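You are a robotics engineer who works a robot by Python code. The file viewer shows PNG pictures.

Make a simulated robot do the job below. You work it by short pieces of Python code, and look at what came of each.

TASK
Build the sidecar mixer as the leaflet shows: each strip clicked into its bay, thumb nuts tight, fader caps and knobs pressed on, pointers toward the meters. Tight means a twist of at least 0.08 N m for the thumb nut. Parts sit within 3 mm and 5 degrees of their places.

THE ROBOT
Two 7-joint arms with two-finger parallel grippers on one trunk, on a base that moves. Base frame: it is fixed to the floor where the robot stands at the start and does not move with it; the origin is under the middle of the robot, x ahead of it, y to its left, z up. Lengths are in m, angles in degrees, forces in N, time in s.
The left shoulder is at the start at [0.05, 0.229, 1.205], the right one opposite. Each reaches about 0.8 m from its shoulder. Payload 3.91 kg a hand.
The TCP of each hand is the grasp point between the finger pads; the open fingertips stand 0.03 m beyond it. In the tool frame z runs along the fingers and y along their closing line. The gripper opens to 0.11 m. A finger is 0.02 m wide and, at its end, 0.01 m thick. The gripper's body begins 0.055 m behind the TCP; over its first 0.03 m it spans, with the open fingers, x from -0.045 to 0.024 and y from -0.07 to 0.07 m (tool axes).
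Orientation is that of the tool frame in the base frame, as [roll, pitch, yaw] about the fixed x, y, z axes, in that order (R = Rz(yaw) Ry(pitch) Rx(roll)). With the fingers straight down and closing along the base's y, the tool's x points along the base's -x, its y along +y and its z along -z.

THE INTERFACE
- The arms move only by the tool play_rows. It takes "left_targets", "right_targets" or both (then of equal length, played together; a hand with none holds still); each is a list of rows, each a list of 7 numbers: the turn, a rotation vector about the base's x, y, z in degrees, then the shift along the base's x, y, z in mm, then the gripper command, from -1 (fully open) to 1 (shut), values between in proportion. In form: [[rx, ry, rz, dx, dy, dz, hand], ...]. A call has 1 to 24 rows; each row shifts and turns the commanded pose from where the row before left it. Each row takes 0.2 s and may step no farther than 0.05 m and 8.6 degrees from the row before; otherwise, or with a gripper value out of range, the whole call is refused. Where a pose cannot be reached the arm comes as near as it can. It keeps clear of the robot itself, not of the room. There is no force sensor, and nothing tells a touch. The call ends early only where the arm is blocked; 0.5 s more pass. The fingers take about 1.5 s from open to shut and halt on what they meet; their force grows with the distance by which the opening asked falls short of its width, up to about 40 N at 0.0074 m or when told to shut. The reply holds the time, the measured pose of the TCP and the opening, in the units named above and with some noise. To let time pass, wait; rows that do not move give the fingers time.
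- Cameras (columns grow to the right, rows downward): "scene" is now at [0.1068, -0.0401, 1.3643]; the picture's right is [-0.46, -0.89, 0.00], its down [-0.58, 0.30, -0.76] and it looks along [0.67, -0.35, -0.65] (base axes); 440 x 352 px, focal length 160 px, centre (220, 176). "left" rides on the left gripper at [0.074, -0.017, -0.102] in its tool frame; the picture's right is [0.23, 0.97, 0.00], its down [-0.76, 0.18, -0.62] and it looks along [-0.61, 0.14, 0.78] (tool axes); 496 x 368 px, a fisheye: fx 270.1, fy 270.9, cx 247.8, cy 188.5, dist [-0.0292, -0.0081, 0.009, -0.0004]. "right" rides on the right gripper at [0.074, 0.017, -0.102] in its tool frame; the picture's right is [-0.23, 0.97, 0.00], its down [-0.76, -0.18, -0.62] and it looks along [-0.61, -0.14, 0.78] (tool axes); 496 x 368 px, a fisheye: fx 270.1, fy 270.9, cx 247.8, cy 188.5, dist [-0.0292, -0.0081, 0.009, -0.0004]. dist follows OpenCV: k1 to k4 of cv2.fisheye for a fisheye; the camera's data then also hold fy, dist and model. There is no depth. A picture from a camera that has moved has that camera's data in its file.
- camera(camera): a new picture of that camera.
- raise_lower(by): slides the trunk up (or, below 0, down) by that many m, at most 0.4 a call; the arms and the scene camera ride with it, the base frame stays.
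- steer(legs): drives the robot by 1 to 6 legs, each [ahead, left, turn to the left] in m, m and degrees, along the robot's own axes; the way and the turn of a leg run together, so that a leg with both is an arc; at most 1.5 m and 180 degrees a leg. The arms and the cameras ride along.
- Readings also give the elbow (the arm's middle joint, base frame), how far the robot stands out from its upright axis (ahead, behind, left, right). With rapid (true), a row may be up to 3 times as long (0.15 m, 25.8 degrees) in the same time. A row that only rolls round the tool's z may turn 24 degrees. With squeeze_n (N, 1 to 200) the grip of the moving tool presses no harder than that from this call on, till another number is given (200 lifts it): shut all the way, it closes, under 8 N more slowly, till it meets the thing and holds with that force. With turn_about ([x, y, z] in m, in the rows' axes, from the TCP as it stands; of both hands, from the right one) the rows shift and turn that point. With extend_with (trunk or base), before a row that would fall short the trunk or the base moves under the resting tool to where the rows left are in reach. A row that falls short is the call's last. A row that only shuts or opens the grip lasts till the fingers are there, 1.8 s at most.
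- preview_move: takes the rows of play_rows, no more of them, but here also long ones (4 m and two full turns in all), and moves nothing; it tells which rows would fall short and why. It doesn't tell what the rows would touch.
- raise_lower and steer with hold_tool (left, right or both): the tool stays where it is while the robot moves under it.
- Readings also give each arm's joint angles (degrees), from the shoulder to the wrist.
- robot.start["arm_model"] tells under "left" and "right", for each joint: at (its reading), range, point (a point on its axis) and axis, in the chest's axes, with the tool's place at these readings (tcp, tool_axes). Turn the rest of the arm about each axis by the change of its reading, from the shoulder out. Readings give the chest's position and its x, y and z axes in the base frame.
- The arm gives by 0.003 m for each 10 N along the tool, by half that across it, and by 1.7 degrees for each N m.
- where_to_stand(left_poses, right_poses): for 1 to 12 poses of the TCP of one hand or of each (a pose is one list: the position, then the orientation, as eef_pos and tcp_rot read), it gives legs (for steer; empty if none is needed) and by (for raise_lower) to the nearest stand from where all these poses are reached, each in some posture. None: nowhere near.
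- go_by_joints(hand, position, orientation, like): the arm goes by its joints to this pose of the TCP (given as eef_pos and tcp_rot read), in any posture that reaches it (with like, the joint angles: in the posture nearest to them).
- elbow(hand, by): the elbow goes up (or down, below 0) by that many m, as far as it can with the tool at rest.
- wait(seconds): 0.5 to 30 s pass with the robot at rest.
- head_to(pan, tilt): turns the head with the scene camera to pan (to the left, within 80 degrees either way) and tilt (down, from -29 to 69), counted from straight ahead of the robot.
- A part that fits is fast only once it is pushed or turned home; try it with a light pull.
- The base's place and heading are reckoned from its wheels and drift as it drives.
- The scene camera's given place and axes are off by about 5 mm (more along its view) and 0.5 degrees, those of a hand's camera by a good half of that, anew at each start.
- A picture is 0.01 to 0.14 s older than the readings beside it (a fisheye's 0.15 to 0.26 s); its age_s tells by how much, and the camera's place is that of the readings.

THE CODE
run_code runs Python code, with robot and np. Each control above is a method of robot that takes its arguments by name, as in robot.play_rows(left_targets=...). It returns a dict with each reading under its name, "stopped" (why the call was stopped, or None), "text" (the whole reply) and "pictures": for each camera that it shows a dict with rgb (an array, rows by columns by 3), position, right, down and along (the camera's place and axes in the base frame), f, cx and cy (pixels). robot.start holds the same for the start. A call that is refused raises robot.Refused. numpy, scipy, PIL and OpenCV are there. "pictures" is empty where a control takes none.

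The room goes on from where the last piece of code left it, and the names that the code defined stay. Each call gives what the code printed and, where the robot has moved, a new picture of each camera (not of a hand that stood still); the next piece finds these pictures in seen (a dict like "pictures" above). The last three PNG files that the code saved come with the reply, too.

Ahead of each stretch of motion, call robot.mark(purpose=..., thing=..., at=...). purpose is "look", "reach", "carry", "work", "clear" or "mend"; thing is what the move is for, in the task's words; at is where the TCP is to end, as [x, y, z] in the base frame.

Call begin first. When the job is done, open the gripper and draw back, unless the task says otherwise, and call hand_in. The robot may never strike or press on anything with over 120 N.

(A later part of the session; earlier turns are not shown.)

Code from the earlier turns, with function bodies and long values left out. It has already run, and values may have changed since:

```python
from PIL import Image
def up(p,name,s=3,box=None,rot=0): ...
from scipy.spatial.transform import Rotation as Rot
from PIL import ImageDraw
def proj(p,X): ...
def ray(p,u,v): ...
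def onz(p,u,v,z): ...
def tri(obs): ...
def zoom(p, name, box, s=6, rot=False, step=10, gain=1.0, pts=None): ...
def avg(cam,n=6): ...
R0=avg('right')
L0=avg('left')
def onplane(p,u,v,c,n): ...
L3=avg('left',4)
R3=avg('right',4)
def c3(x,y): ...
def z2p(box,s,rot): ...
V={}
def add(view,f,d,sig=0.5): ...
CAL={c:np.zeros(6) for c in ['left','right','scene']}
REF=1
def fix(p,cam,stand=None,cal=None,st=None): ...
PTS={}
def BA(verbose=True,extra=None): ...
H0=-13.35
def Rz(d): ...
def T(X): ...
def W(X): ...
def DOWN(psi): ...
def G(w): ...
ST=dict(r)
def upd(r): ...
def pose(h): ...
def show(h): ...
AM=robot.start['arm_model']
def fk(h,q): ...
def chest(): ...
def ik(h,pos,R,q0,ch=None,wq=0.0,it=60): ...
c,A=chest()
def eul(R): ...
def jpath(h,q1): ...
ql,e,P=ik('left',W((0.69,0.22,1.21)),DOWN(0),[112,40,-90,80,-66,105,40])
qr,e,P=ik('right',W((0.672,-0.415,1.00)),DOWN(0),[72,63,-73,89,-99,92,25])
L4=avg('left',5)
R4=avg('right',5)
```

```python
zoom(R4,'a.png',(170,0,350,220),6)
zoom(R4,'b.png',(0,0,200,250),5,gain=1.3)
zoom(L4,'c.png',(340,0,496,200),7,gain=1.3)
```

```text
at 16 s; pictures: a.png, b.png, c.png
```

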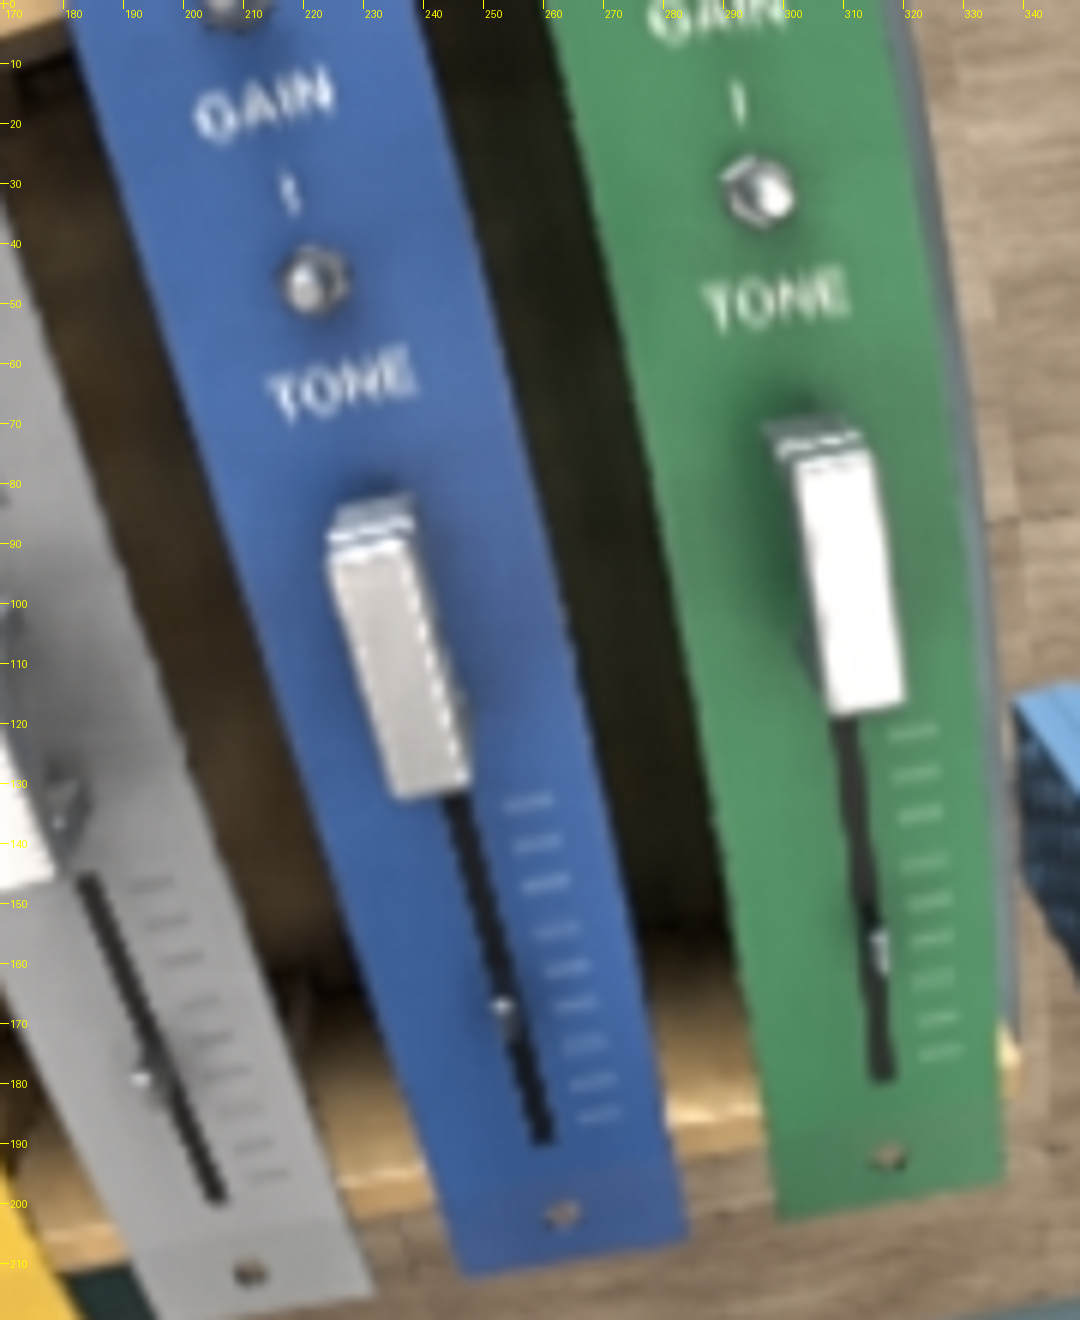

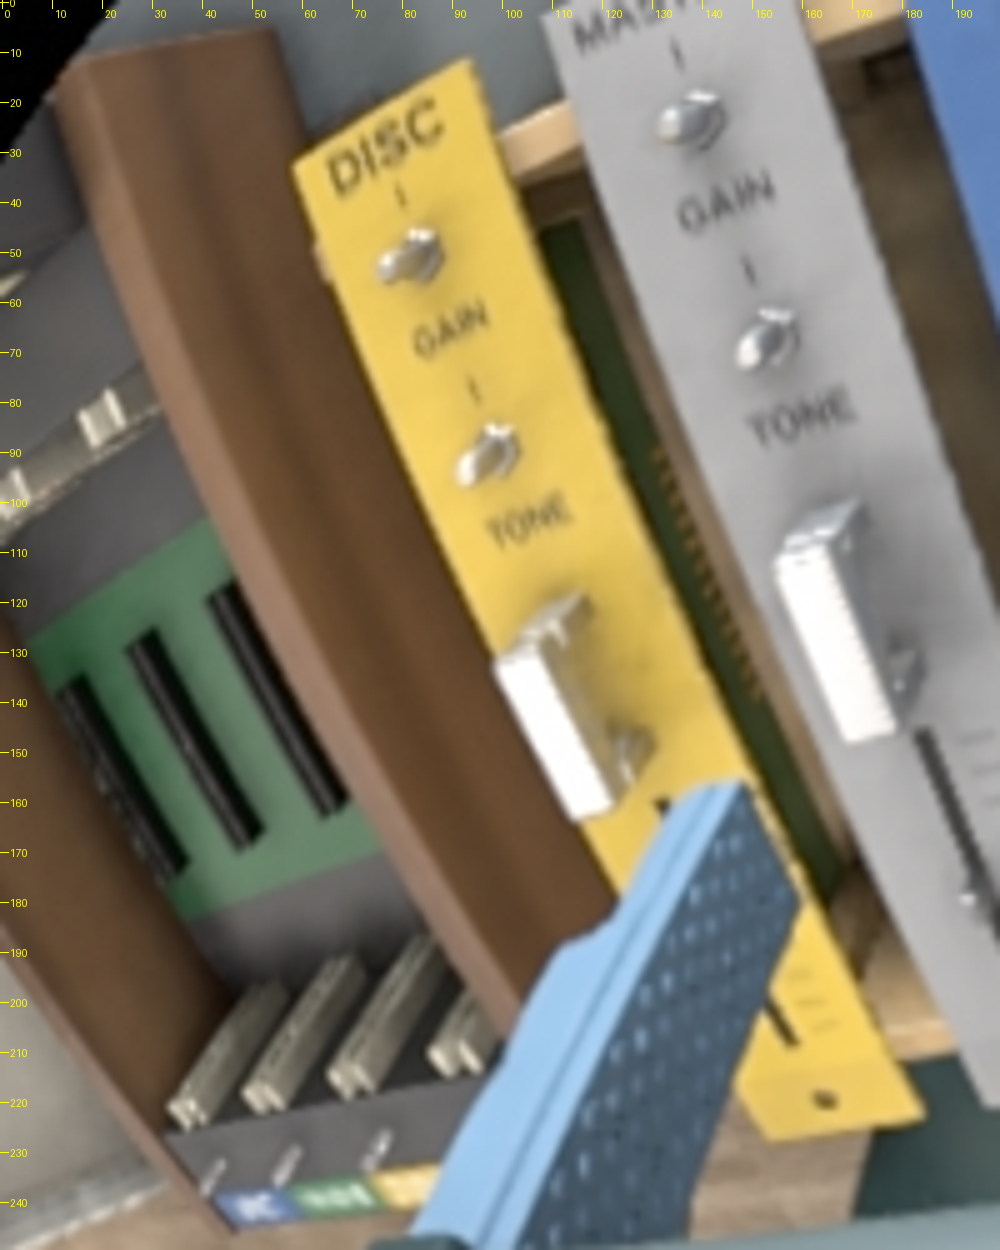

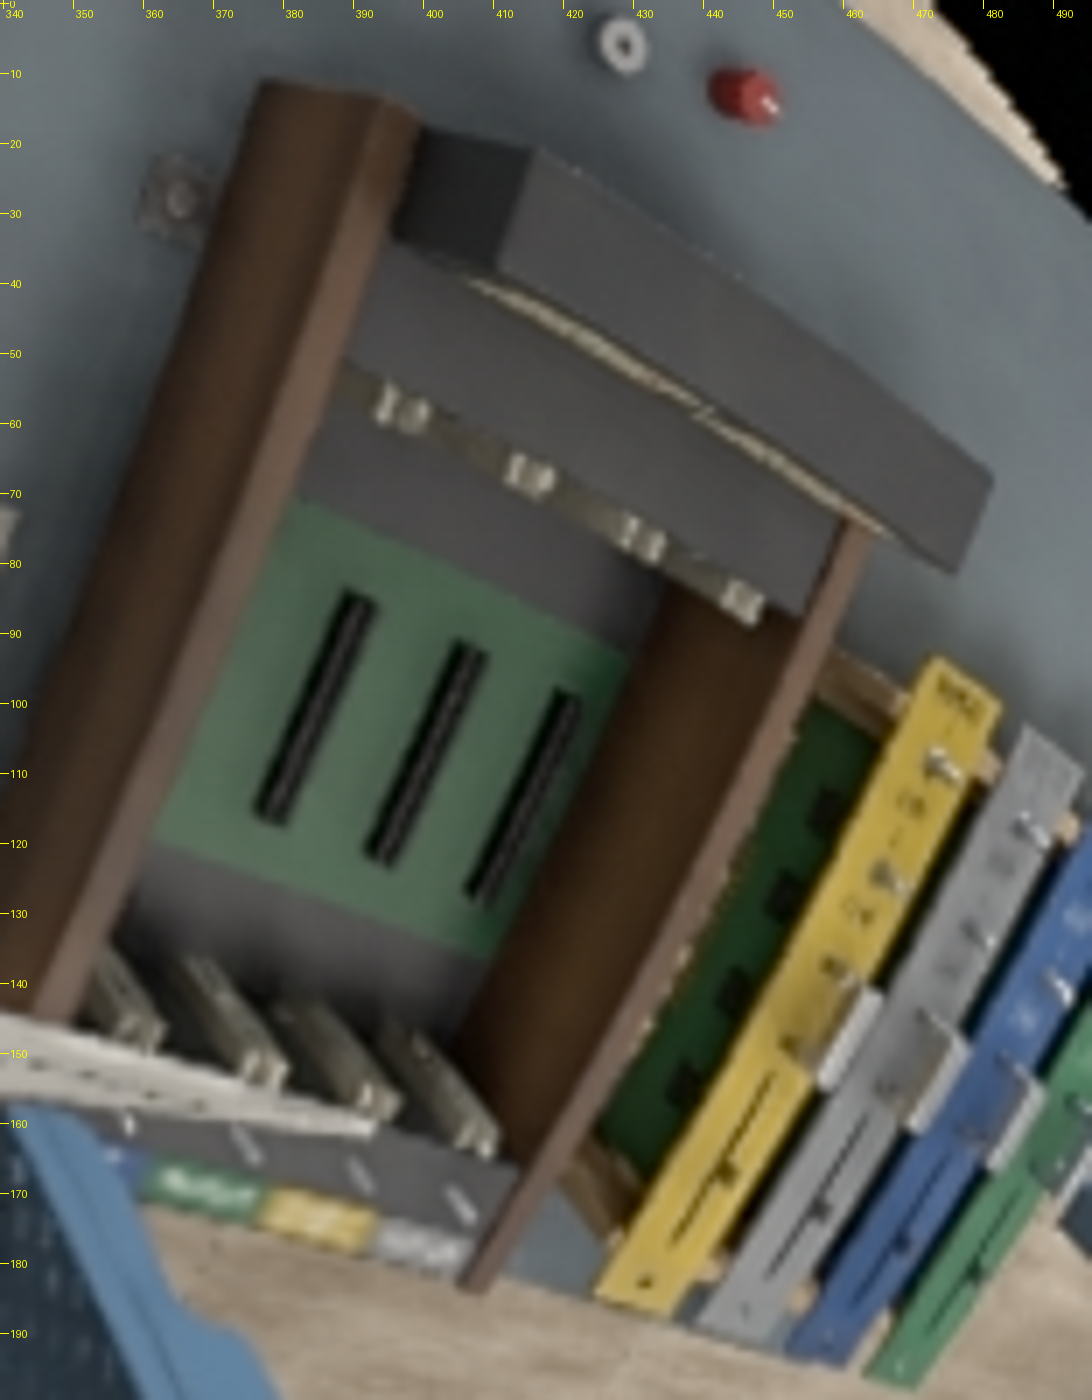

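```python
add('R4',z2p((170,0,350,220),6,False),dict(bFL=(463,1279),bFR=(691,1241),bH=(562,1215),bSF=(543,1145),gFL=(779,1223),gFR=(1007,1183),gH=(888,1157),gSF=(882,1082),mH=(251,1273),mSF=(217,1204),mSR=(85,874),mFR=(377,1297),
  bhFL=(394,800),bhFR=(470,788),bhRL=(328,558),bhRR=(406,544),ghFL=(831,717),ghFR=(906,704),ghRL=(795,463),ghRR=(870,450)))
add('R4',z2p((0,0,200,250),5,False),dict(yRL=(290,163),yRR=(469,57),yFL=(770,1141),yFR=(927,1116),yH=(824,1100),ySF=(794,1046),ySR=(661,799),yhRL=(495,666),yhRR=(535,649),yhFL=(576,823),yhFR=(614,808),lab2=(333,1199)))
add('R4',z2p((0,0,200,250),5,False),dict(cR1=(68,684),cF1=(176,872),cR2=(139,636),cF2=(251,842),cR3=(221,591),cF3=(335,808),gF1=(187,1112),gF2=(264,1097),gF3=(350,1079),gF4=(454,1057),gR4=(101,418),sT1=(206,1190),sT2=(281,1176),sT3=(371,1160),sB1=(220,1164),sB2=(294,1150),sB3=(385,1135)),0.8)
add('L4',z2p((340,0,496,200),7,False),dict(yRL=(935,652),yRR=(1003,707),mRL=(1026,723),yFL=(595,1299),yFR=(667,1317),yH=(645,1283),ySF=(675,1247),ySR=(773,1069),mSF=(767,1277),mFL=(697,1323),bFL=(785,1353),bFR=(845,1368),gFL=(864,1376),gFR=(917,1389),lab2=(203,1192),lab3=(316,1221),lab4=(423,1246),
   yhRL=(864,984),yhRR=(880,994),yhFL=(814,1083),yhFR=(830,1090)))
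add('L4',z2p((340,0,496,200),7,False),dict(cR2=(362,594),cF2=(269,824),cR3=(474,643),cF3=(379,865),cR4=(570,691),cF4=(476,898),gR1=(403,409),gR2=(529,476),gR3=(643,539),gR4=(741,601),gF1=(146,1034),gF2=(265,1072),gF3=(378,1104),gF4=(477,1138),sT2=(256,1160),sT3=(371,1189),sT4=(471,1218),sB2=(237,1130),sB3=(352,1160),sB4=(451,1189)),0.8)
add('L3',z2p((0,0,210,150),7,True),dict(gR2=(426,366),gR3=(576,385)),0.8)
add('R3',z2p((280,0,460,200),7,True),dict(sT1=(268,1168),sT2=(451,1168),sT3=(648,1166),sT4=(866,1151),sB1=(305,1175),sB2=(480,1176),sB3=(672,1169),sB4=(888,1153)),1.0)
add('R0',z2p((200,70,420,260),7,True),dict(sT2=(772,843),sT3=(981,845),sT4=(1202,847),sB2=(785,873),sB3=(988,876),sB4=(1201,878)),1.0)
f3=z2p((0,0,496,280),3,False)
add('L4',f3,dict(r2=(914,86),n1=(490,25),n2=(662,28),n3=(749,89)),0.8)
add('L3',c3,dict(n1=(386,462),n2=(510,487),n3=(570,541)),0.8)
BA()
for k,X in PTS.items(): print(k,(T(X)*1000).round(1))
q=fix(*V['L4'])
print('n4',T(onz(q,428.6,6,0.80)),'r3',T(onz(q,446,13.3,0.80)))
print('base plate',T(onz(q,*f3(398,96),0.795)),T(onz(q,*f3(1027,219),0.795)))
print('leaflet top',T(onz(q,*f3(152,294),1.062)),T(onz(q,*f3(1180,482),1.062)))
print('knee',[T(onz(q,*f3(748,670),z)).round(3) for z in (0.3,0.4,0.5,0.6)],'pelvis',[T(onz(q,*f3(855,702),z)).round(3) for z in (0.6,0.7,0.8,0.9)])
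```

```text
left [ 0.13  0.   -0.02] [ 1.5 -0.2 -4.4] +- [0.11 0.06 0.04] [0.9 1.3 1.5]
right [ 0.27  0.29 -0.08] [ 3.1 -1.4 -0.8] +- [0.09 0.08 0.05] [0.5 1.2 1.4]
scene [-0.07  0.29 -0.14] [ 3.2 -1.   2.5] +- [0.16 0.17 0.13] [2. 2. 2.]
{0: array([ 0.0038044 ,  0.00053192, -0.00619343]), 1: array([0., 0., 0.])}
R3 rms 0.25 []
R0 rms 0.37 [('cR4', [-0.1, -1.7])]
S3 rms 0.22 []
L3 rms 0.28 []
S0 rms 0.22 []
R4 rms 0.29 []
L4 rms 0.33 []
yRL [ 796.2 -261.6  874.2]
yRR [ 795.9 -307.5  874.5]
yFL [ 534.6 -262.8  873.6]
yFR [ 535.  -308.5  872.9]
yH [ 546.4 -285.   874. ]
ySR [ 637.6 -285.1  874.5]
ySF [ 564.7 -285.3  874.3]
yhRL [ 686.  -279.3  898.5]
yhRR [ 686.  -290.5  899. ]
yhFL [ 648.8 -279.   898.2]
yhFR [ 649.1 -289.9  898.2]
mRL [ 795.3 -323.6  874.7]
mRR [ 796.7 -369.4  873.3]
mFL [ 535.5 -324.9  872.9]
mFR [ 535.1 -369.7  873.7]
mH [ 546.7 -347.3  873.8]
mSR [ 638.  -347.1  874.2]
mSF [ 564.9 -346.9  874. ]
bRL [ 797.1 -386.7  872.1]
bRR [ 797.3 -432.6  871.4]
bFL [ 535.4 -387.5  873.2]
bFR [ 535.5 -432.2  873.2]
bH [ 547.4 -409.5  873.5]
bSR [ 638.3 -409.7  874.1]
bSF [ 565.2 -409.2  873.9]
bhRL [ 687.1 -403.6  898.1]
bhRR [ 686.6 -414.1  898.3]
bhFL [ 649.9 -403.5  897.9]
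bhFR [ 649.6 -414.2  898.4]
gRL [ 796.9 -449.3  872.5]
gRR [ 798.  -494.7  870.9]
gFL [ 535.7 -449.7  873. ]
gFR [ 535.9 -494.4  873. ]
gH [ 547.3 -471.9  873.4]
gSR [ 638.9 -471.9  873.7]
gSF [ 565.5 -471.8  873.6]
ghRL [ 687.5 -466.1  897.7]
ghRR [ 687.6 -476.4  897. ]
ghFL [ 649.7 -466.   897.1]
ghFR [ 649.7 -476.8  896.7]
tNR [ 492.7 -517.   796.7]
lab2 [532.5 -84.7 871.4]
lab3 [ 532.9 -130.9  871. ]
lab4 [ 533.1 -177.3  870.8]
metRR [ 814.9 -184.4  919.6]
metRb [ 812.4 -184.4  881.6]
metLb [812.8 -30.4 879.6]
cF1 [634.2 -38.1 810.5]
cF2 [633.9 -84.9 810.9]
cF3 [ 634.2 -130.4  810.7]
cF4 [ 634.4 -177.1  808.6]
cR1 [714.4 -37.8 812.4]
cR2 [714.9 -84.2 811.8]
cR3 [ 714.6 -130.   812.6]
cR4 [ 715.7 -176.9  810.8]
gR1 [774.  -38.1 869.7]
gR4 [ 774.  -176.5  869.5]
gF2 [576.2 -84.9 869.2]
gF3 [ 576.4 -130.7  869. ]
gF4 [ 576.6 -176.6  868.7]
gF1 [576.2 -39.  869.4]
r1 [899.6  89.9 809.4]
r2 [760.1 129.3 809.8]
k4 [821.7 130.1 809.4]
c4 [910.6 144.3 811.2]
c3 [915.3 203.8 809.8]
k1 [950.  287.2 809.7]
k3 [882.6 260.7 808.1]
sT1 [555.1 -38.6 884.5]
sT2 [555.9 -85.3 884.6]
sT3 [ 556.4 -131.1  883.8]
sB1 [555.8 -40.5 873.2]
sB2 [555.9 -84.6 871.6]
sB3 [ 556.3 -130.6  871.5]
gR2 [773.4 -83.2 871. ]
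gR3 [ 773.7 -129.5  870.8]
sT4 [ 556.1 -176.9  885.5]
sB4 [ 556.9 -176.7  869.9]
n1 [748.8 389.9 808.9]
n2 [759.8 284.1 808.8]
n3 [731.6 225.1 813.5]
n4 [ 0.92313421 -0.11413329  0.8       ] r3 [ 0.93396438 -0.1655579   0.8       ]
base plate [0.6952269  0.45140744 0.795     ] [0.69674729 0.02558714 0.795     ]
leaflet top [0.65198413 0.45008374 1.062     ] [0.65433796 0.02576038 1.062     ]
knee [array([-0.241, -0.002,  0.3  ]), array([-0.142,  0.022,  0.4  ]), array([-0.043,  0.045,  0.5  ]), array([0.056, 0.069, 0.6  ])] pelvis [array([ 0.028, -0.083,  0.6  ]), array([ 0.131, -0.039,  0.7  ]), array([0.234, 0.006, 0.8  ]), array([0.337, 0.05 , 0.9  ])]
at 16 s; pictures: none, as the robot has not moved
```

```python
def toolpts(h,pts):
    p,R=pose(h); return p+R.apply(np.array(pts))
def fingers(h,w=None):
    w=(w or ST[h+'_opening'])/2
    return toolpts(h,[(sx*0.01,sy*w,z) for sx in(1,-1) for sy in(1,-1) for z in (0.03,0.0)]+[(0.01,sy*(w+0.01),0.03) for sy in (1,-1)])
def side(ims,name):
    Wd=sum(i.width for i in ims); Hh=max(i.height for i in ims); o=Image.new('RGB',(Wd,Hh)); x=0
    for i in ims: o.paste(i,(x,0)); x+=i.width
    o.save(name)
q=fix(*V['R4']); F=fingers('right')
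side([zoom(q,'/tmp/t.png',(100,140,180,230),9,pts=F,gain=1.3),zoom(q,'/tmp/t.png',(325,100,405,190),9,pts=F,gain=1.3)],'a.png')
q=fix(*V['L4']); F=fingers('left')
side([zoom(q,'/tmp/t.png',(90,100,170,190),9,pts=F,gain=1.3),zoom(q,'/tmp/t.png',(315,140,395,230),9,pts=F,gain=1.3)],'b.png')
```

```text
at 16 s; pictures: a.png, t.png, b.png
```

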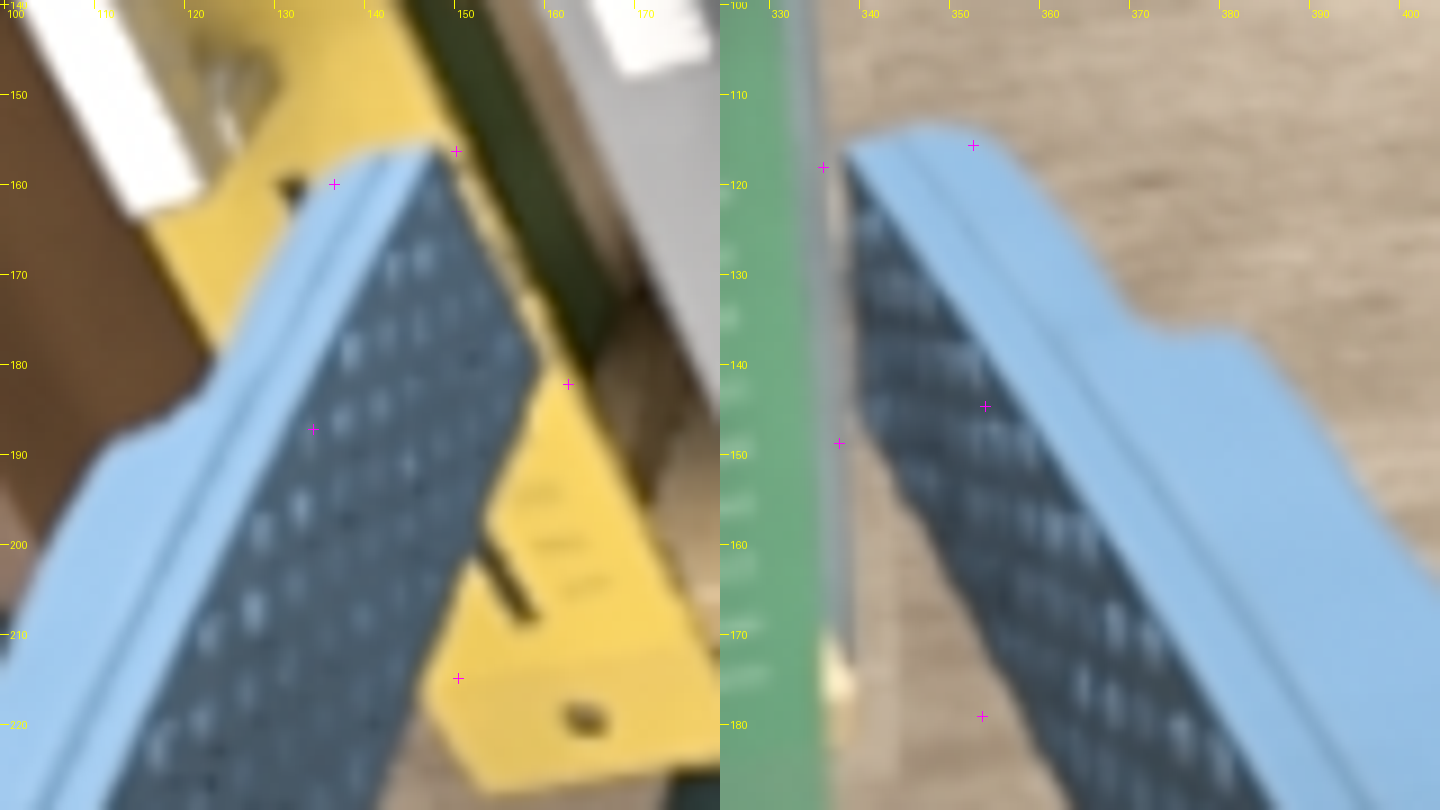

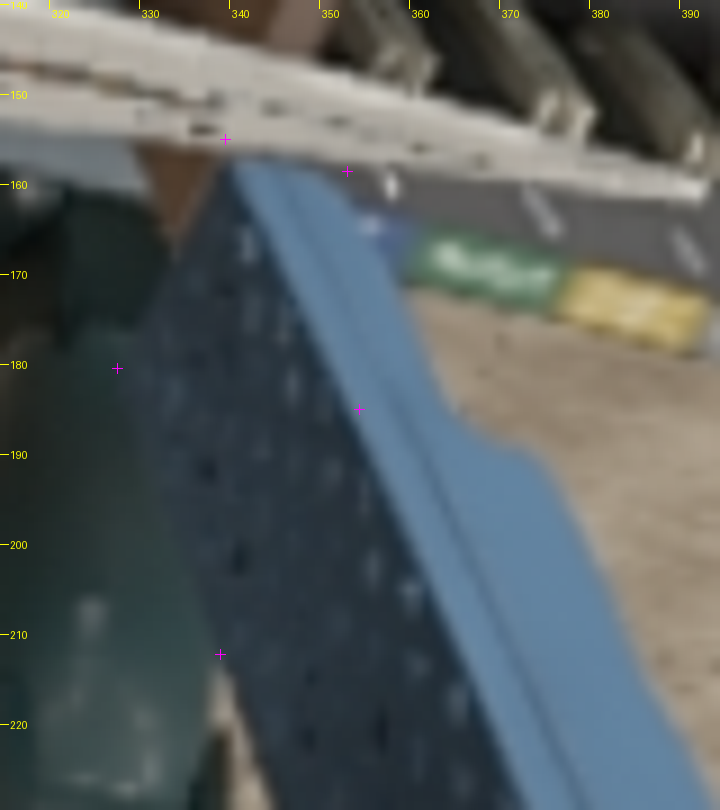

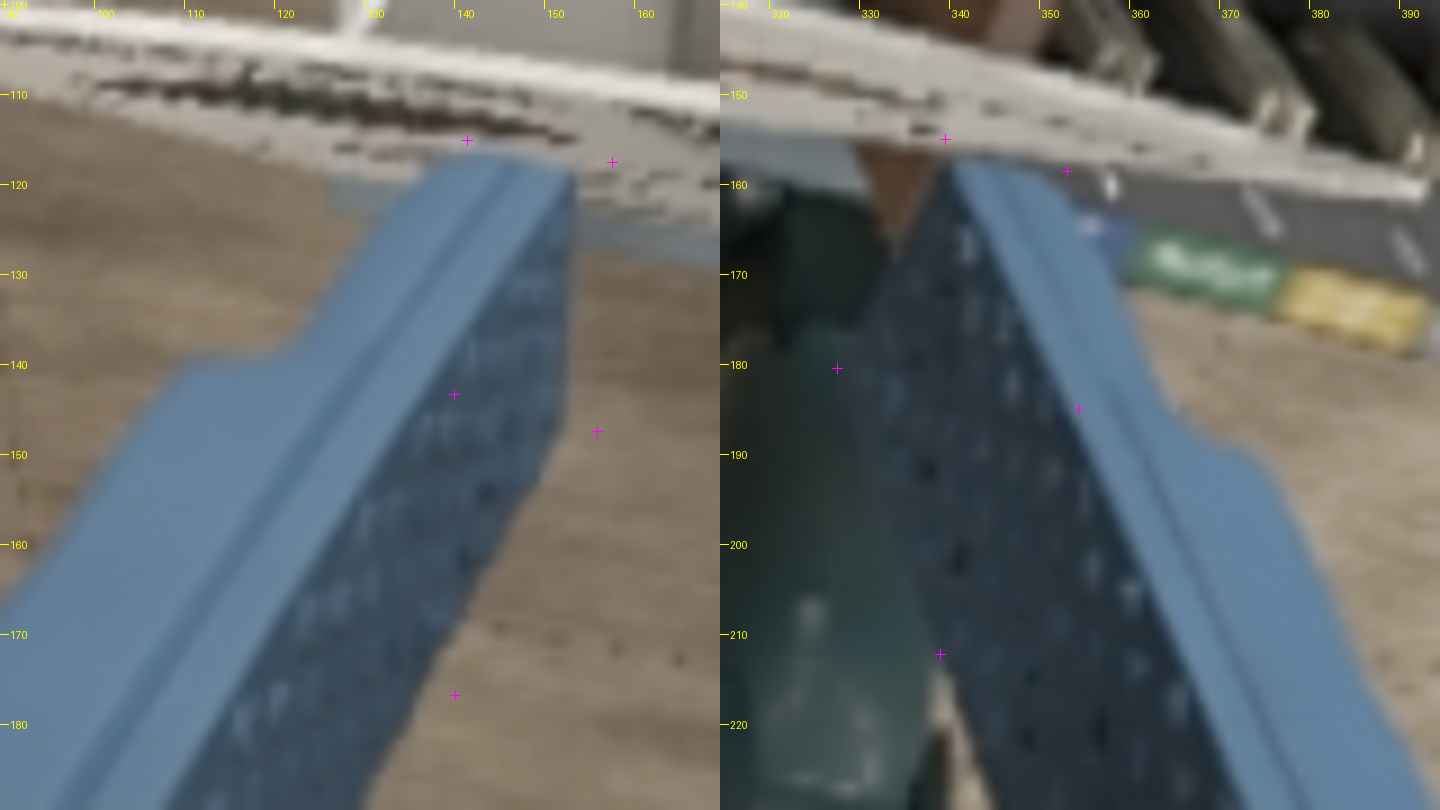

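```python
CT={}
for h,p_ in (('right',R4),('left',L4)):
    tp,R=pose(h); q=dict(p_); q['position']=R.inv().apply(p_['position']-tp)
    for k in ('right','down','along'): q[k]=R.inv().apply(p_[k])
    CT[h]=q; print(h,q['position'],q['right'],q['down'],q['along'])
FO={'right':[((0.01,-0.055,0.03),(147.7,156.0)),((-0.01,-0.055,0.03),(159.7,180)),((0.01,0.055,0.03),(338.2,116.2)),((-0.01,0.055,0.03),(340,146))],
    'left':[((0.01,-0.055,0.03),(153.2,118.3)),((-0.01,-0.055,0.03),(152.3,146.5)),((0.01,0.055,0.03),(339.3,157.3)),((-0.01,0.055,0.03),(327.5,180.7))]}
def fres(cal,X=None):
    return np.concatenate([(proj(fix(CT[h],h,None,cal),np.array([a for a,b in FO[h]]))-np.array([b for a,b in FO[h]])).ravel()/0.6 for h in FO])
BA(extra=fres); print((fres(CAL)*0.6).round(1))
for k in PTS: 
    if k[0] in 'bgs' or k in('tNR','lab3','yH','mH','yRL','yRR'): print(k,(T(PTS[k])*1000).round(1))
```

```text
right [ 0.07447733  0.01599553 -0.1031    ] [-0.22519361  0.97433859 -0.0013    ] [-0.76163108 -0.1769325  -0.6235    ] [-0.60765464 -0.13934664  0.7819    ]
left [ 0.07406358 -0.0188182  -0.1029751 ] [0.22435658 0.97453588 0.00158404] [-0.76191724  0.17633457 -0.62305657] [-0.60746197  0.13858996  0.7821274 ]
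left [ 0.25 -0.09 -0.01] [ 2.9 -0.5 -2.3] +- [0.06 0.03 0.03] [0.3 0.3 0.5]
right [ 0.64  0.21 -0.04] [ 3.4 -0.5  1.8] +- [0.07 0.06 0.05] [0.4 0.3 0.5]
scene [-0.21  0.35 -0.14] [ 2.8 -0.9  4.6] +- [0.16 0.17 0.13] [2.  1.9 1.7]
{0: array([ 0.00428503,  0.00044034, -0.00614547]), 1: array([0., 0., 0.])}
R3 rms 0.29 []
R0 rms 0.36 [('cR4', [-0.0, -1.5])]
S3 rms 0.23 []
L3 rms 0.29 []
S0 rms 0.23 []
R4 rms 0.32 []
L4 rms 0.36 []
[ 1.  -0.   1.6  2.4 -1.   0.5 -0.9  2.   1.3 -0.4  0.7  1.6 -0.3 -1.8 -0.7  0.7]
yRL [ 795.4 -261.6  872.3]
yRR [ 795.2 -307.4  872.5]
yH [ 546.4 -285.1  872. ]
mH [ 546.7 -347.3  871.9]
bRL [ 796.9 -387.1  868.9]
bRR [ 796.8 -432.8  868.9]
bFL [ 535.4 -387.4  871.3]
bFR [ 535.4 -431.9  871.4]
bH [ 547.3 -409.3  871.8]
bSR [ 637.9 -409.6  872.1]
bSF [ 565.  -409.   872.2]
bhRL [ 686.3 -403.5  896.8]
bhRR [ 685.8 -413.9  897. ]
bhFL [ 649.3 -403.3  896.6]
bhFR [ 649.  -414.   897.2]
gRL [ 796.3 -449.5  869.9]
gRR [ 797.3 -494.7  868.6]
gFL [ 535.5 -449.4  871.2]
gFR [ 535.7 -494.   871.3]
gH [ 547.1 -471.6  871.7]
gSR [ 638.4 -471.7  871.9]
gSF [ 565.2 -471.4  872. ]
ghRL [ 686.5 -465.8  896.1]
ghRR [ 686.5 -476.1  895.5]
ghFL [ 649.  -465.6  895.7]
ghFR [ 648.9 -476.3  895.3]
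tNR [ 492.  -516.4  795.8]
lab3 [ 533.1 -130.9  869.2]
gR1 [773.9 -38.5 867.4]
gR4 [ 773.5 -176.5  867.8]
gF2 [576.4 -85.2 867.2]
gF3 [ 576.6 -130.9  867. ]
gF4 [ 576.7 -176.8  866.6]
gF1 [576.4 -39.4 867.4]
sT1 [555.4 -38.6 882.2]
sT2 [556.1 -85.5 882.5]
sT3 [ 556.6 -131.3  881.7]
sB1 [556.  -40.5 870.8]
sB2 [556.1 -84.9 869.5]
sB3 [ 556.5 -130.8  869.4]
gR2 [772.8 -82.5 870.4]
gR3 [ 773.1 -128.6  870.1]
sT4 [ 556.3 -177.   883.5]
sB4 [ 557.1 -176.7  868. ]
at 16 s; pictures: none, as the robot has not moved
```

```python
for i in range(4):
    r=robot.camera(camera='right'); p=r['pictures']['right']
    print(r.get('right_eef_pos'),r.get('right_tcp_rot'),p['position'],p['along'],r.get('time'))
print(r['text']); print(r.keys())
def camtool(p,tp,rot):
    R=Rot.from_euler('xyz',rot,degrees=True); return (R.inv().apply(p['position']-np.array(tp))*1e3).round(1),R.inv().apply(p['along']).round(4),R.inv().apply(p['right']).round(4)
s=robot.start
print(camtool(R0,s['right_eef_pos'],s['right_tcp_rot']),camtool(R3,[0.4934,-0.43,1.1364],[180,0,166.7]),camtool(R4,ST['right_eef_pos'],ST['right_tcp_rot']),sep='\n')
print(camtool(L0,s['left_eef_pos'],s['left_tcp_rot']),camtool(L3,[0.6561,-0.0722,1.2385],[-180,-0.1,166.8]),camtool(L4,ST['left_eef_pos'],ST['left_tcp_rot']),sep='\n')
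print(ST['right_eef_pos'],ST['right_tcp_rot'],ST['left_eef_pos'],ST['left_tcp_rot'])
```

```text
None None [ 0.6268 -0.5928  1.1034] [-0.5593  0.2754 -0.7819] None
None None [ 0.6268 -0.5928  1.1034] [-0.5593  0.2754 -0.7819] None
None None [ 0.6268 -0.5928  1.1034] [-0.5593  0.2754 -0.7819] None
None None [ 0.6268 -0.5928  1.1034] [-0.5593  0.2754 -0.7819] None
taken
dict_keys(['stopped', 'text', 'taken', 'pictures'])
(array([  73. ,   17.9, -104.4]), array([-0.6077, -0.1398,  0.7818]), array([-0.2279,  0.9737, -0.0029]))
(array([  73. ,   17.3, -103.5]), array([-0.6062, -0.1413,  0.7827]), array([-0.226 ,  0.9741,  0.0009]))
(array([  74.5,   16. , -103.1]), array([-0.6077, -0.1393,  0.7819]), array([-0.2252,  0.9743, -0.0013]))
(array([  74.3,  -17.1, -102.9]), array([-0.6074,  0.1395,  0.782 ]), array([0.2265, 0.9741, 0.0021]))
(array([  72.9,  -16.6, -103.3]), array([-0.609 ,  0.1416,  0.7804]), array([0.2269, 0.9739, 0.0003]))
(array([  74.1,  -18.8, -103. ]), array([-0.6075,  0.1386,  0.7821]), array([0.2244, 0.9745, 0.0016]))
[0.558, -0.5601, 1.0003] [180.0, 0.0, -13.3] [0.7214, 0.0529, 1.2104] [179.9, -0.2, -13.4]
at 16 s; pictures: none, as the robot has not moved
```

```python
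CMD={'left':[W((0.69,0.22,1.21)),DOWN(0),-1.0],'right':[W((0.672,-0.415,1.00)),DOWN(0),-1.0]}
LOG=[]
from scipy.spatial.transform import Slerp
from scipy.ndimage import gaussian_filter1d
def plan(h,wps,v=40,w=8.0,blend=0.0,ease=True,n=None):
    """wps: list of (pos in bench frame [m], Rotation or None, grip or None). returns rows, end state"""
    P=[CMD[h][0]];Rs=[CMD[h][1]];Gs=[CMD[h][2]]
    for p,R,g in wps:
        P.append(W(p) if p is not None else P[-1]); Rs.append(R if R is not None else Rs[-1]); Gs.append(g if g is not None else Gs[-1])
    P=np.array(P); vs=np.broadcast_to(v,len(wps))
    cost=[max(np.linalg.norm(P[i+1]-P[i])*1e3/vs[i],np.degrees((Rs[i+1]*Rs[i].inv()).magnitude())/w,1e-3) for i in range(len(wps))]
    S=np.r_[0,np.cumsum(cost)]; tot=S[-1]
    N=n or int(np.ceil(tot+(1.0 if ease else 0)-1e-6)); N=max(N,1)
    wt=np.ones(N)
    if ease and N>=3: wt[0]=wt[-1]=0.5
    s=np.cumsum(wt)/wt.sum()*tot; s[-1]=tot
    def at(x): return np.array([np.interp(x,S,P[:,k]) for k in range(3)]).T
    Q=at(s)
    if blend>0:
        for i in range(N):
            b=min(blend,s[i],tot-s[i]); Q[i]=at(s[i]+np.linspace(-b,b,9)).mean(0)
    RR=Slerp(S,Rot.concatenate(Rs))(np.clip(s,0,tot))
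    rows=[];p0=P[0];R0=Rs[0]
    for i in range(N):
        seg=min(np.searchsorted(S,s[i]-1e-9),len(Gs)-1)
        rows.append([*np.degrees((RR[i]*R0.inv()).as_rotvec()).round(4).tolist(),*((Q[i]-p0)*1e3).round(3).tolist(),float(Gs[max(seg,1)])]); p0=Q[i];R0=RR[i]
    return rows,[P[-1],Rs[-1],Gs[-1]]
def play(h,rows,end,quiet=False,**kw):
    for i in range(0,len(rows),24):
        r=upd(robot.play_rows(**{h+'_targets':rows[i:i+24]},**kw))
        if r['stopped']: 
            print('STOPPED',r['stopped']); p,R=pose(h); CMD[h]=[p,R,end[2]]; show(h); return r
    CMD[h]=list(end); p,R=pose(h)
    e=T(p-end[0])*1e3; er=T(np.degrees((R*end[1].inv()).as_rotvec()))
    pic=r['pictures'].get(h); ce=None
    if pic is not None: ce=T(pic['position']-(end[0]+end[1].apply([0.074,0.017 if h=='right' else -0.017,-0.103])))*1e3
    LOG.append((h,end[0],end[1],p,R,pic and pic['position']))
    if not quiet: print(h,'cmd',(T(end[0])*1e3).round(1),'err',e.round(1),'rot err',er.round(1),'cam err',None if ce is None else ce.round(1),'open',ST[h+'_opening'],'t',ST['time'],'q',np.round(ST[h+'_joint angles']).astype(int).tolist())
    return r
def go(h,wps,v=40,w=8.0,blend=0.0,ease=True,n=None,**kw):
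    rows,end=plan(h,wps,v,w,blend,ease,n); return play(h,rows,end,**kw)
def grip(h,g,**kw): return play(h,[[0,0,0,0,0,0,g]],[CMD[h][0],CMD[h][1],g],**kw)
def mm(*a): return np.array(a,float)/1000
def snap(name,h,n=4,stand=None):
    p=avg(h,n); p['cmd']=list(CMD[h]); p['read']=pose(h); p['open']=ST[h+'_opening']; V[name]=(p,h,REF if stand is None else stand); return p
r=go('right',[(mm(667.6,-408.8,935),DOWN(-0.1),G(0.036)),(mm(667.6,-408.8,905),None,None)],v=[18,12])
R5=snap('R5','right')
print(R5['position'],r['pictures'].keys())
zoom(fix(*V['R5']),'a.png',(100,0,400,250),4,step=20,pts=[PTS[k] for k in ['bhRL','bhRR','bhFL','bhFR','bSF','bSR','gSR','gSF','mSR','mSF','ghRL','ghRR','ghFL','ghFR']])
```

```text
right cmd [ 667.6 -408.8  905. ] err [-0.3  0.1  0.5] rot err [0.1 0.1 0.1] cam err None open 0.036 t 17.7 q [65, 62, -74, 88, -101, 83, 25]
[ 0.6233 -0.584   1.009 ] dict_keys([])
at 18 s; pictures: scene, right, a.png
```

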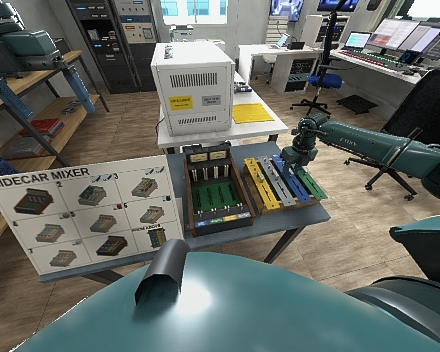

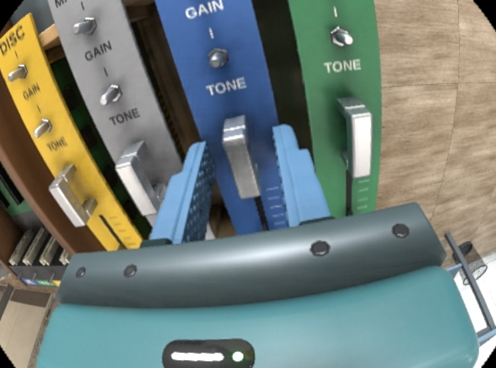

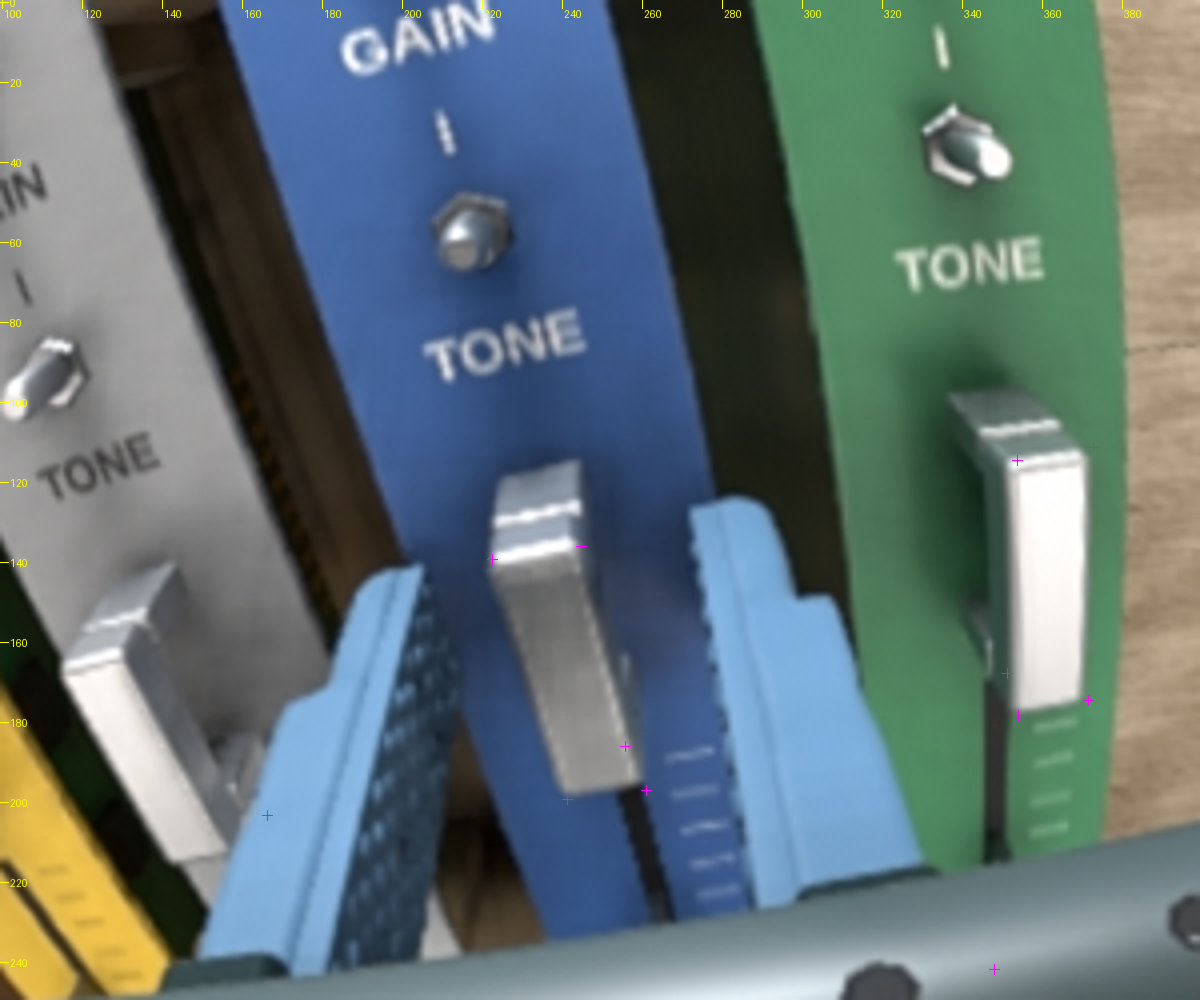

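```python
from scipy.ndimage import map_coordinates
def samp(q,X,order=3):
    uv=proj(q,X); a=np.asarray(q['rgb'],float)
    return np.stack([map_coordinates(a[...,c],[uv[...,1],uv[...,0]],order=order,mode='constant') for c in range(3)],-1)
def ortho(q,name,u0,u1,v0,v1,z,s=5,gain=1.0,marks=(),step=10,circ=(),lines=()):
    """top view in bench frame (mm): up = +u, left = +v"""
    us=u1-(np.arange(int((u1-u0)*s))+.5)/s; vs=v1-(np.arange(int((v1-v0)*s))+.5)/s
    U,Vv=np.meshgrid(us,vs,indexing='ij'); X=W(np.stack([U,Vv,np.full_like(U,z)],-1).reshape(-1,3)/1e3).reshape(*U.shape,3)
    a=samp(q,X); a=(255*np.clip(a/255,0,1)**(1/gain)).astype(np.uint8); im=Image.fromarray(a); D=ImageDraw.Draw(im)
    m=lambda u,v:((v1-v)*s,(u1-u)*s)
    for u in range(int(np.ceil(u0/step))*step,int(u1),step): y=m(u,0)[1]; D.line([0,y,8,y],fill=(255,255,0)); D.text((10,y-5),str(u),fill=(255,255,0))
    for v in range(int(np.ceil(v0/step))*step,int(v1),step): x=m(0,v)[0]; D.line([x,0,x,8],fill=(255,255,0)); D.text((x+2,8),str(v),fill=(255,255,0))
    for u,v in marks: x,y=m(u,v); D.line([x-6,y,x+6,y],fill=(255,0,255)); D.line([x,y-6,x,y+6],fill=(255,0,255))
    for u,v,rr in circ: x,y=m(u,v); D.ellipse([x-rr*s,y-rr*s,x+rr*s,y+rr*s],outline=(0,255,255))
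    for a_,b_ in lines: D.line([*m(*a_),*m(*b_)],fill=(0,255,255))
    if name: im.save(name)
    return im
def vedge(q,u0,u1,v,z,half=3,du=4):
    out=[]; dv=np.arange(-half,half+.01,0.05)
    for u in np.arange(u0,u1+.1,du):
        U,Vv=np.meshgrid(u+np.linspace(-du/2,du/2,9),v+dv,indexing='ij')
        a=samp(q,W(np.stack([U,Vv,np.full_like(U,z)],-1).reshape(-1,3)/1e3).reshape(*U.shape,3)).mean(0)
        g=np.linalg.norm(gaussian_filter1d(a,5,axis=0,order=1),axis=1); out.append((u,v+dv[np.argmax(g)]))
    out=np.array(out); ok=np.ones(len(out),bool)
    for i in range(3):
        c=np.polyfit(out[ok,0],out[ok,1],1); e=out[:,1]-np.polyval(c,out[:,0]); ok=np.abs(e)<max(0.15,2*np.median(np.abs(e))*1.5)
    return c,e[ok].std(),ok.mean()
def stripedges(q,vc,z,u0=690,u1=750):
    o=[]
    for sgn in (1,-1):
        c,sd,fr=vedge(q,u0,u1,vc+sgn*22.6,z); o.append((np.polyval(c,(u0+u1)/2),np.degrees(np.arctan(c[0])),sd))
    return 'centre %.2f width %.2f yaw %.2f (%.2f %.2f) sd %.2f %.2f'%((o[0][0]+o[1][0])/2,o[0][0]-o[1][0],(o[0][1]+o[1][1])/2,o[0][1],o[1][1],o[0][2],o[1][2])
for nm in('R4','R5'):
  for vc in(-347.3,-409.5,-471.7): print(nm,vc,stripedges(fix(*V[nm]),vc,872))
robot.mark(purpose='carry',thing='blue MIC strip',at=W(mm(676.6,-38.4,905)).tolist())
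grip('right',1.0)
go('right',[(mm(667.6,-408.8,998),None,None)],v=20)
R6=snap('R6','right')
print('held',stripedges(fix(*V['R6']),-409.5,872+93))
side([ortho(fix(*V['R5']),None,600,760,-450,-370,872,6),ortho(fix(*V['R6']),None,600,760,-450,-370,965,6)],'a.png')
zoom(avg('left',3),'b.png',(340,40,496,240),6,gain=1.3)
```

```text
R4 -347.3 centre -346.48 width 45.37 yaw 0.35 (0.34 0.36) sd 0.05 0.09
R4 -409.5 centre -408.61 width 45.38 yaw 0.25 (0.27 0.22) sd 0.06 0.09
R4 -471.7 centre -472.48 width 48.71 yaw 0.04 (0.17 -0.09) sd 0.07 0.02
R5 -347.3 centre -346.81 width 45.02 yaw 0.41 (0.35 0.48) sd 0.04 0.44
R5 -409.5 centre -408.21 width 44.68 yaw 0.16 (0.15 0.16) sd 0.03 0.04
R5 -471.7 centre -470.25 width 45.60 yaw -2.16 (0.06 -4.39) sd 0.08 1.47
right cmd [ 667.6 -408.8  905. ] err [-0.3 -0.1  0.5] rot err [ 0.1 -0.   0.1] cam err None open 0.0115 t 18.5 q [65, 62, -74, 88, -101, 83, 25]
right cmd [ 667.6 -408.8  998. ] err [ 0.8  0.8 -0.4] rot err [ 0.1 -0.   0.1] cam err None open 0.0114 t 20.1 q [73, 63, -70, 91, -97, 95, 26]
held centre -407.84 width 45.10 yaw 0.25 (0.29 0.22) sd 0.05 0.05
at 20 s; pictures: scene, right, a.png, b.png
```

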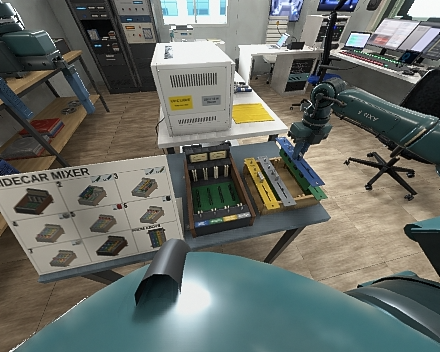

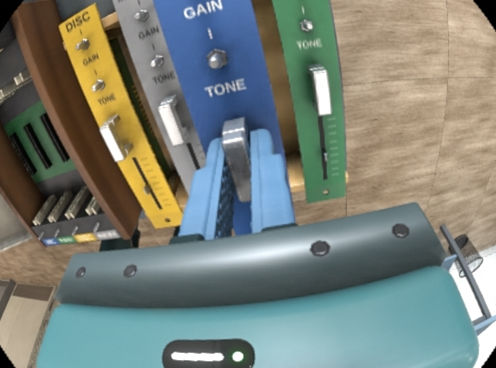

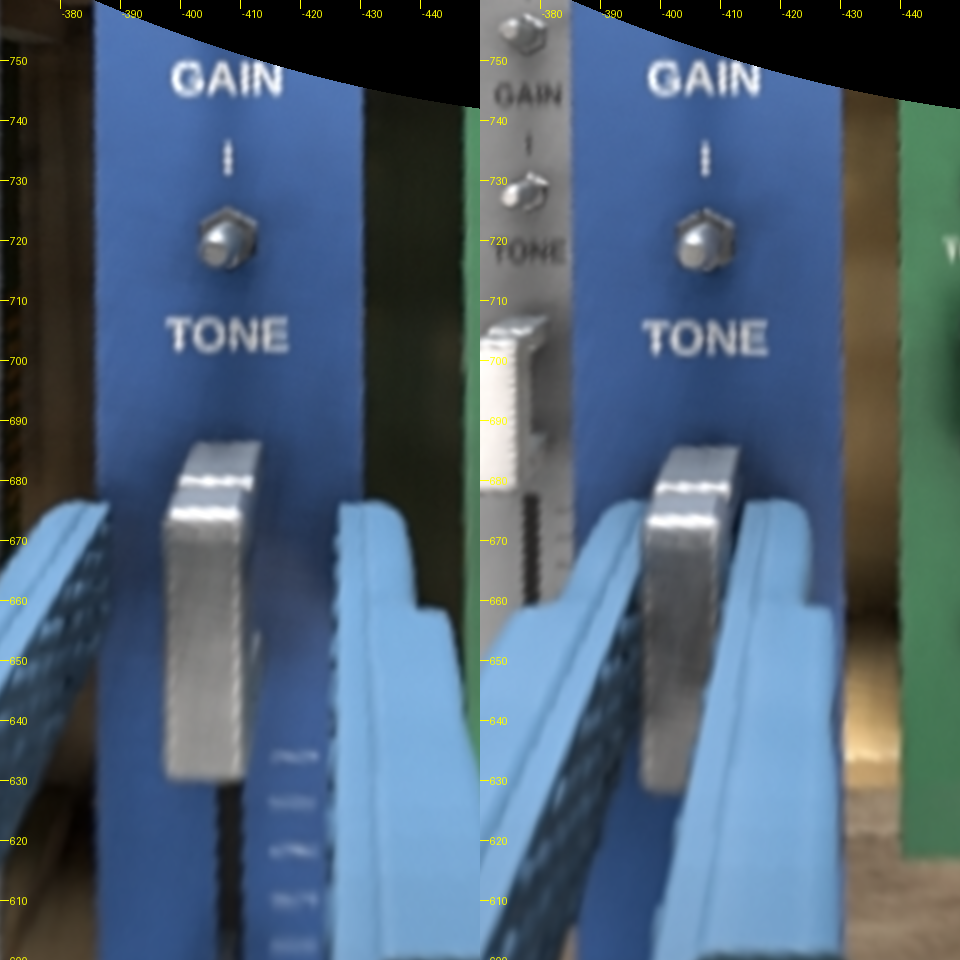

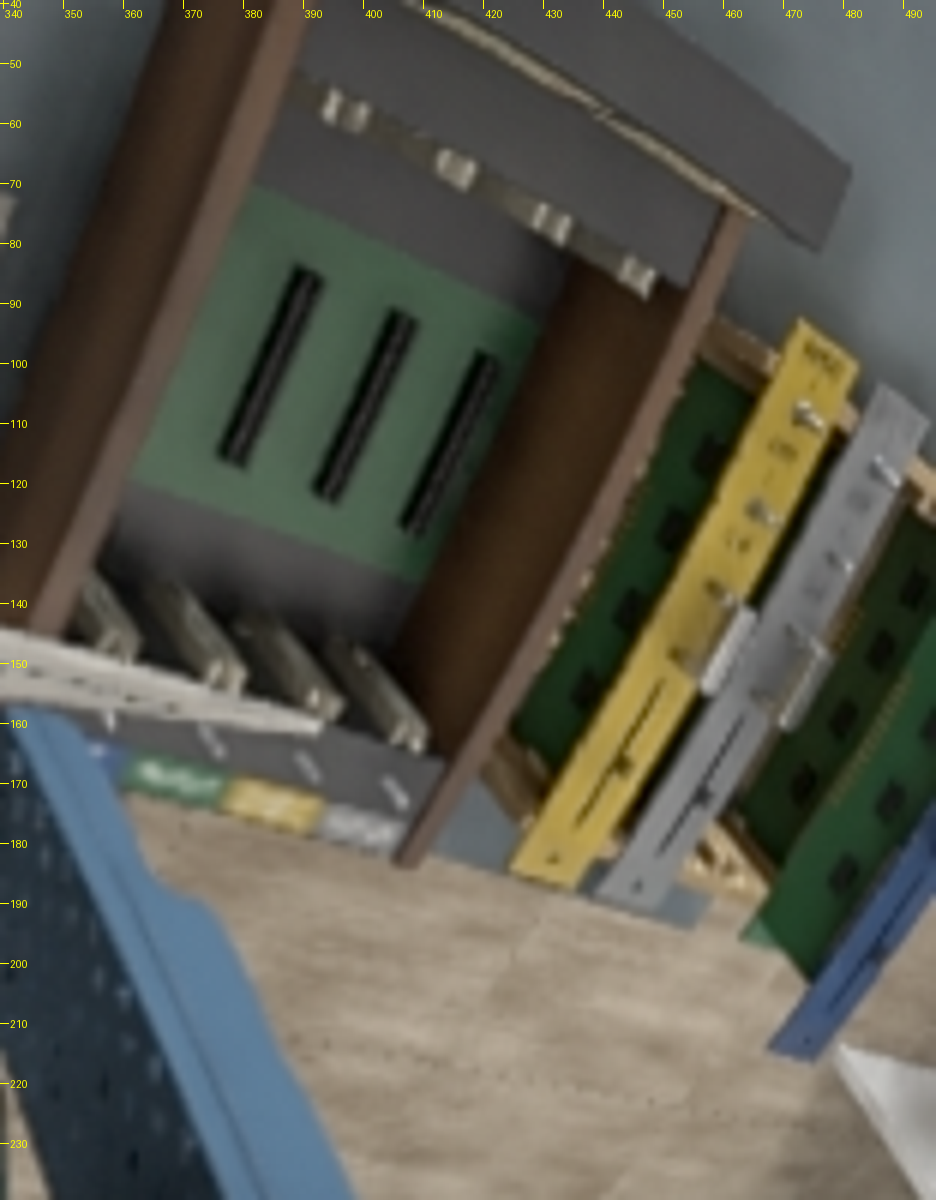

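```python
def boxlines(q,im,box,s,tp,R,bx,col):
    D=ImageDraw.Draw(im); import itertools
    C=np.array(list(itertools.product(*bx))); uv=proj(q,tp+R.apply(C)); xy=(uv-[box[0],box[1]]+.5)*s
    for i in range(8):
        for j in range(i):
            if bin(i^j).count('1')==1: D.line([*xy[i],*xy[j]],fill=col)
ims=[]
for nm,tp,R,box,s in [('S3',np.array([0.6561,-0.0722,1.2385]),Rot.from_euler('xyz',[-180,-0.1,166.8],degrees=True),(15,0,175,120),6),('S0',np.array(robot.start['right_eef_pos']),DOWN(180-H0),(210,80,310,180),7)]:
    q=fix(*V[nm]); im=zoom(q,'/tmp/t.jpg',box,s,gain=1.4)
    boxlines(q,im,box,s,tp,R,[(-.045,.024),(-.07,.07),(-.055,-.085)],(255,0,255)); ims.append(im)
side(ims,'a.png')
q=fix(*V['S1']); box=(320,120,440,250); im=zoom(q,'/tmp/t.jpg',box,9,gain=1.4); boxlines(q,im,box,9,np.array(robot.start['left_eef_pos']),DOWN(180-H0),[(-.045,.024),(-.07,.07),(-.055,-.085)],(255,0,255)); im.save('b.png')
X,e=tri([(fix(*V['L3']),*z2p((0,0,210,150),7,True)(96,536)),(fix(*V['L4']),*z2p((340,0,496,200),7,False)(376,1128)),(fix(*V['S3']),166.3,155.3)]); print('leaflet corner',T(X),e)
zoom(R6,'c.png',(0,180,496,368),3,gain=1.3,step=20)
```

```text
leaflet corner [0.65596852 0.0271959  1.06230185] [[-0.7, -1.9], [-0.2, -1.2], [-0.4, -0.5]]
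at 20 s; pictures: a.png, b.png, c.png
```

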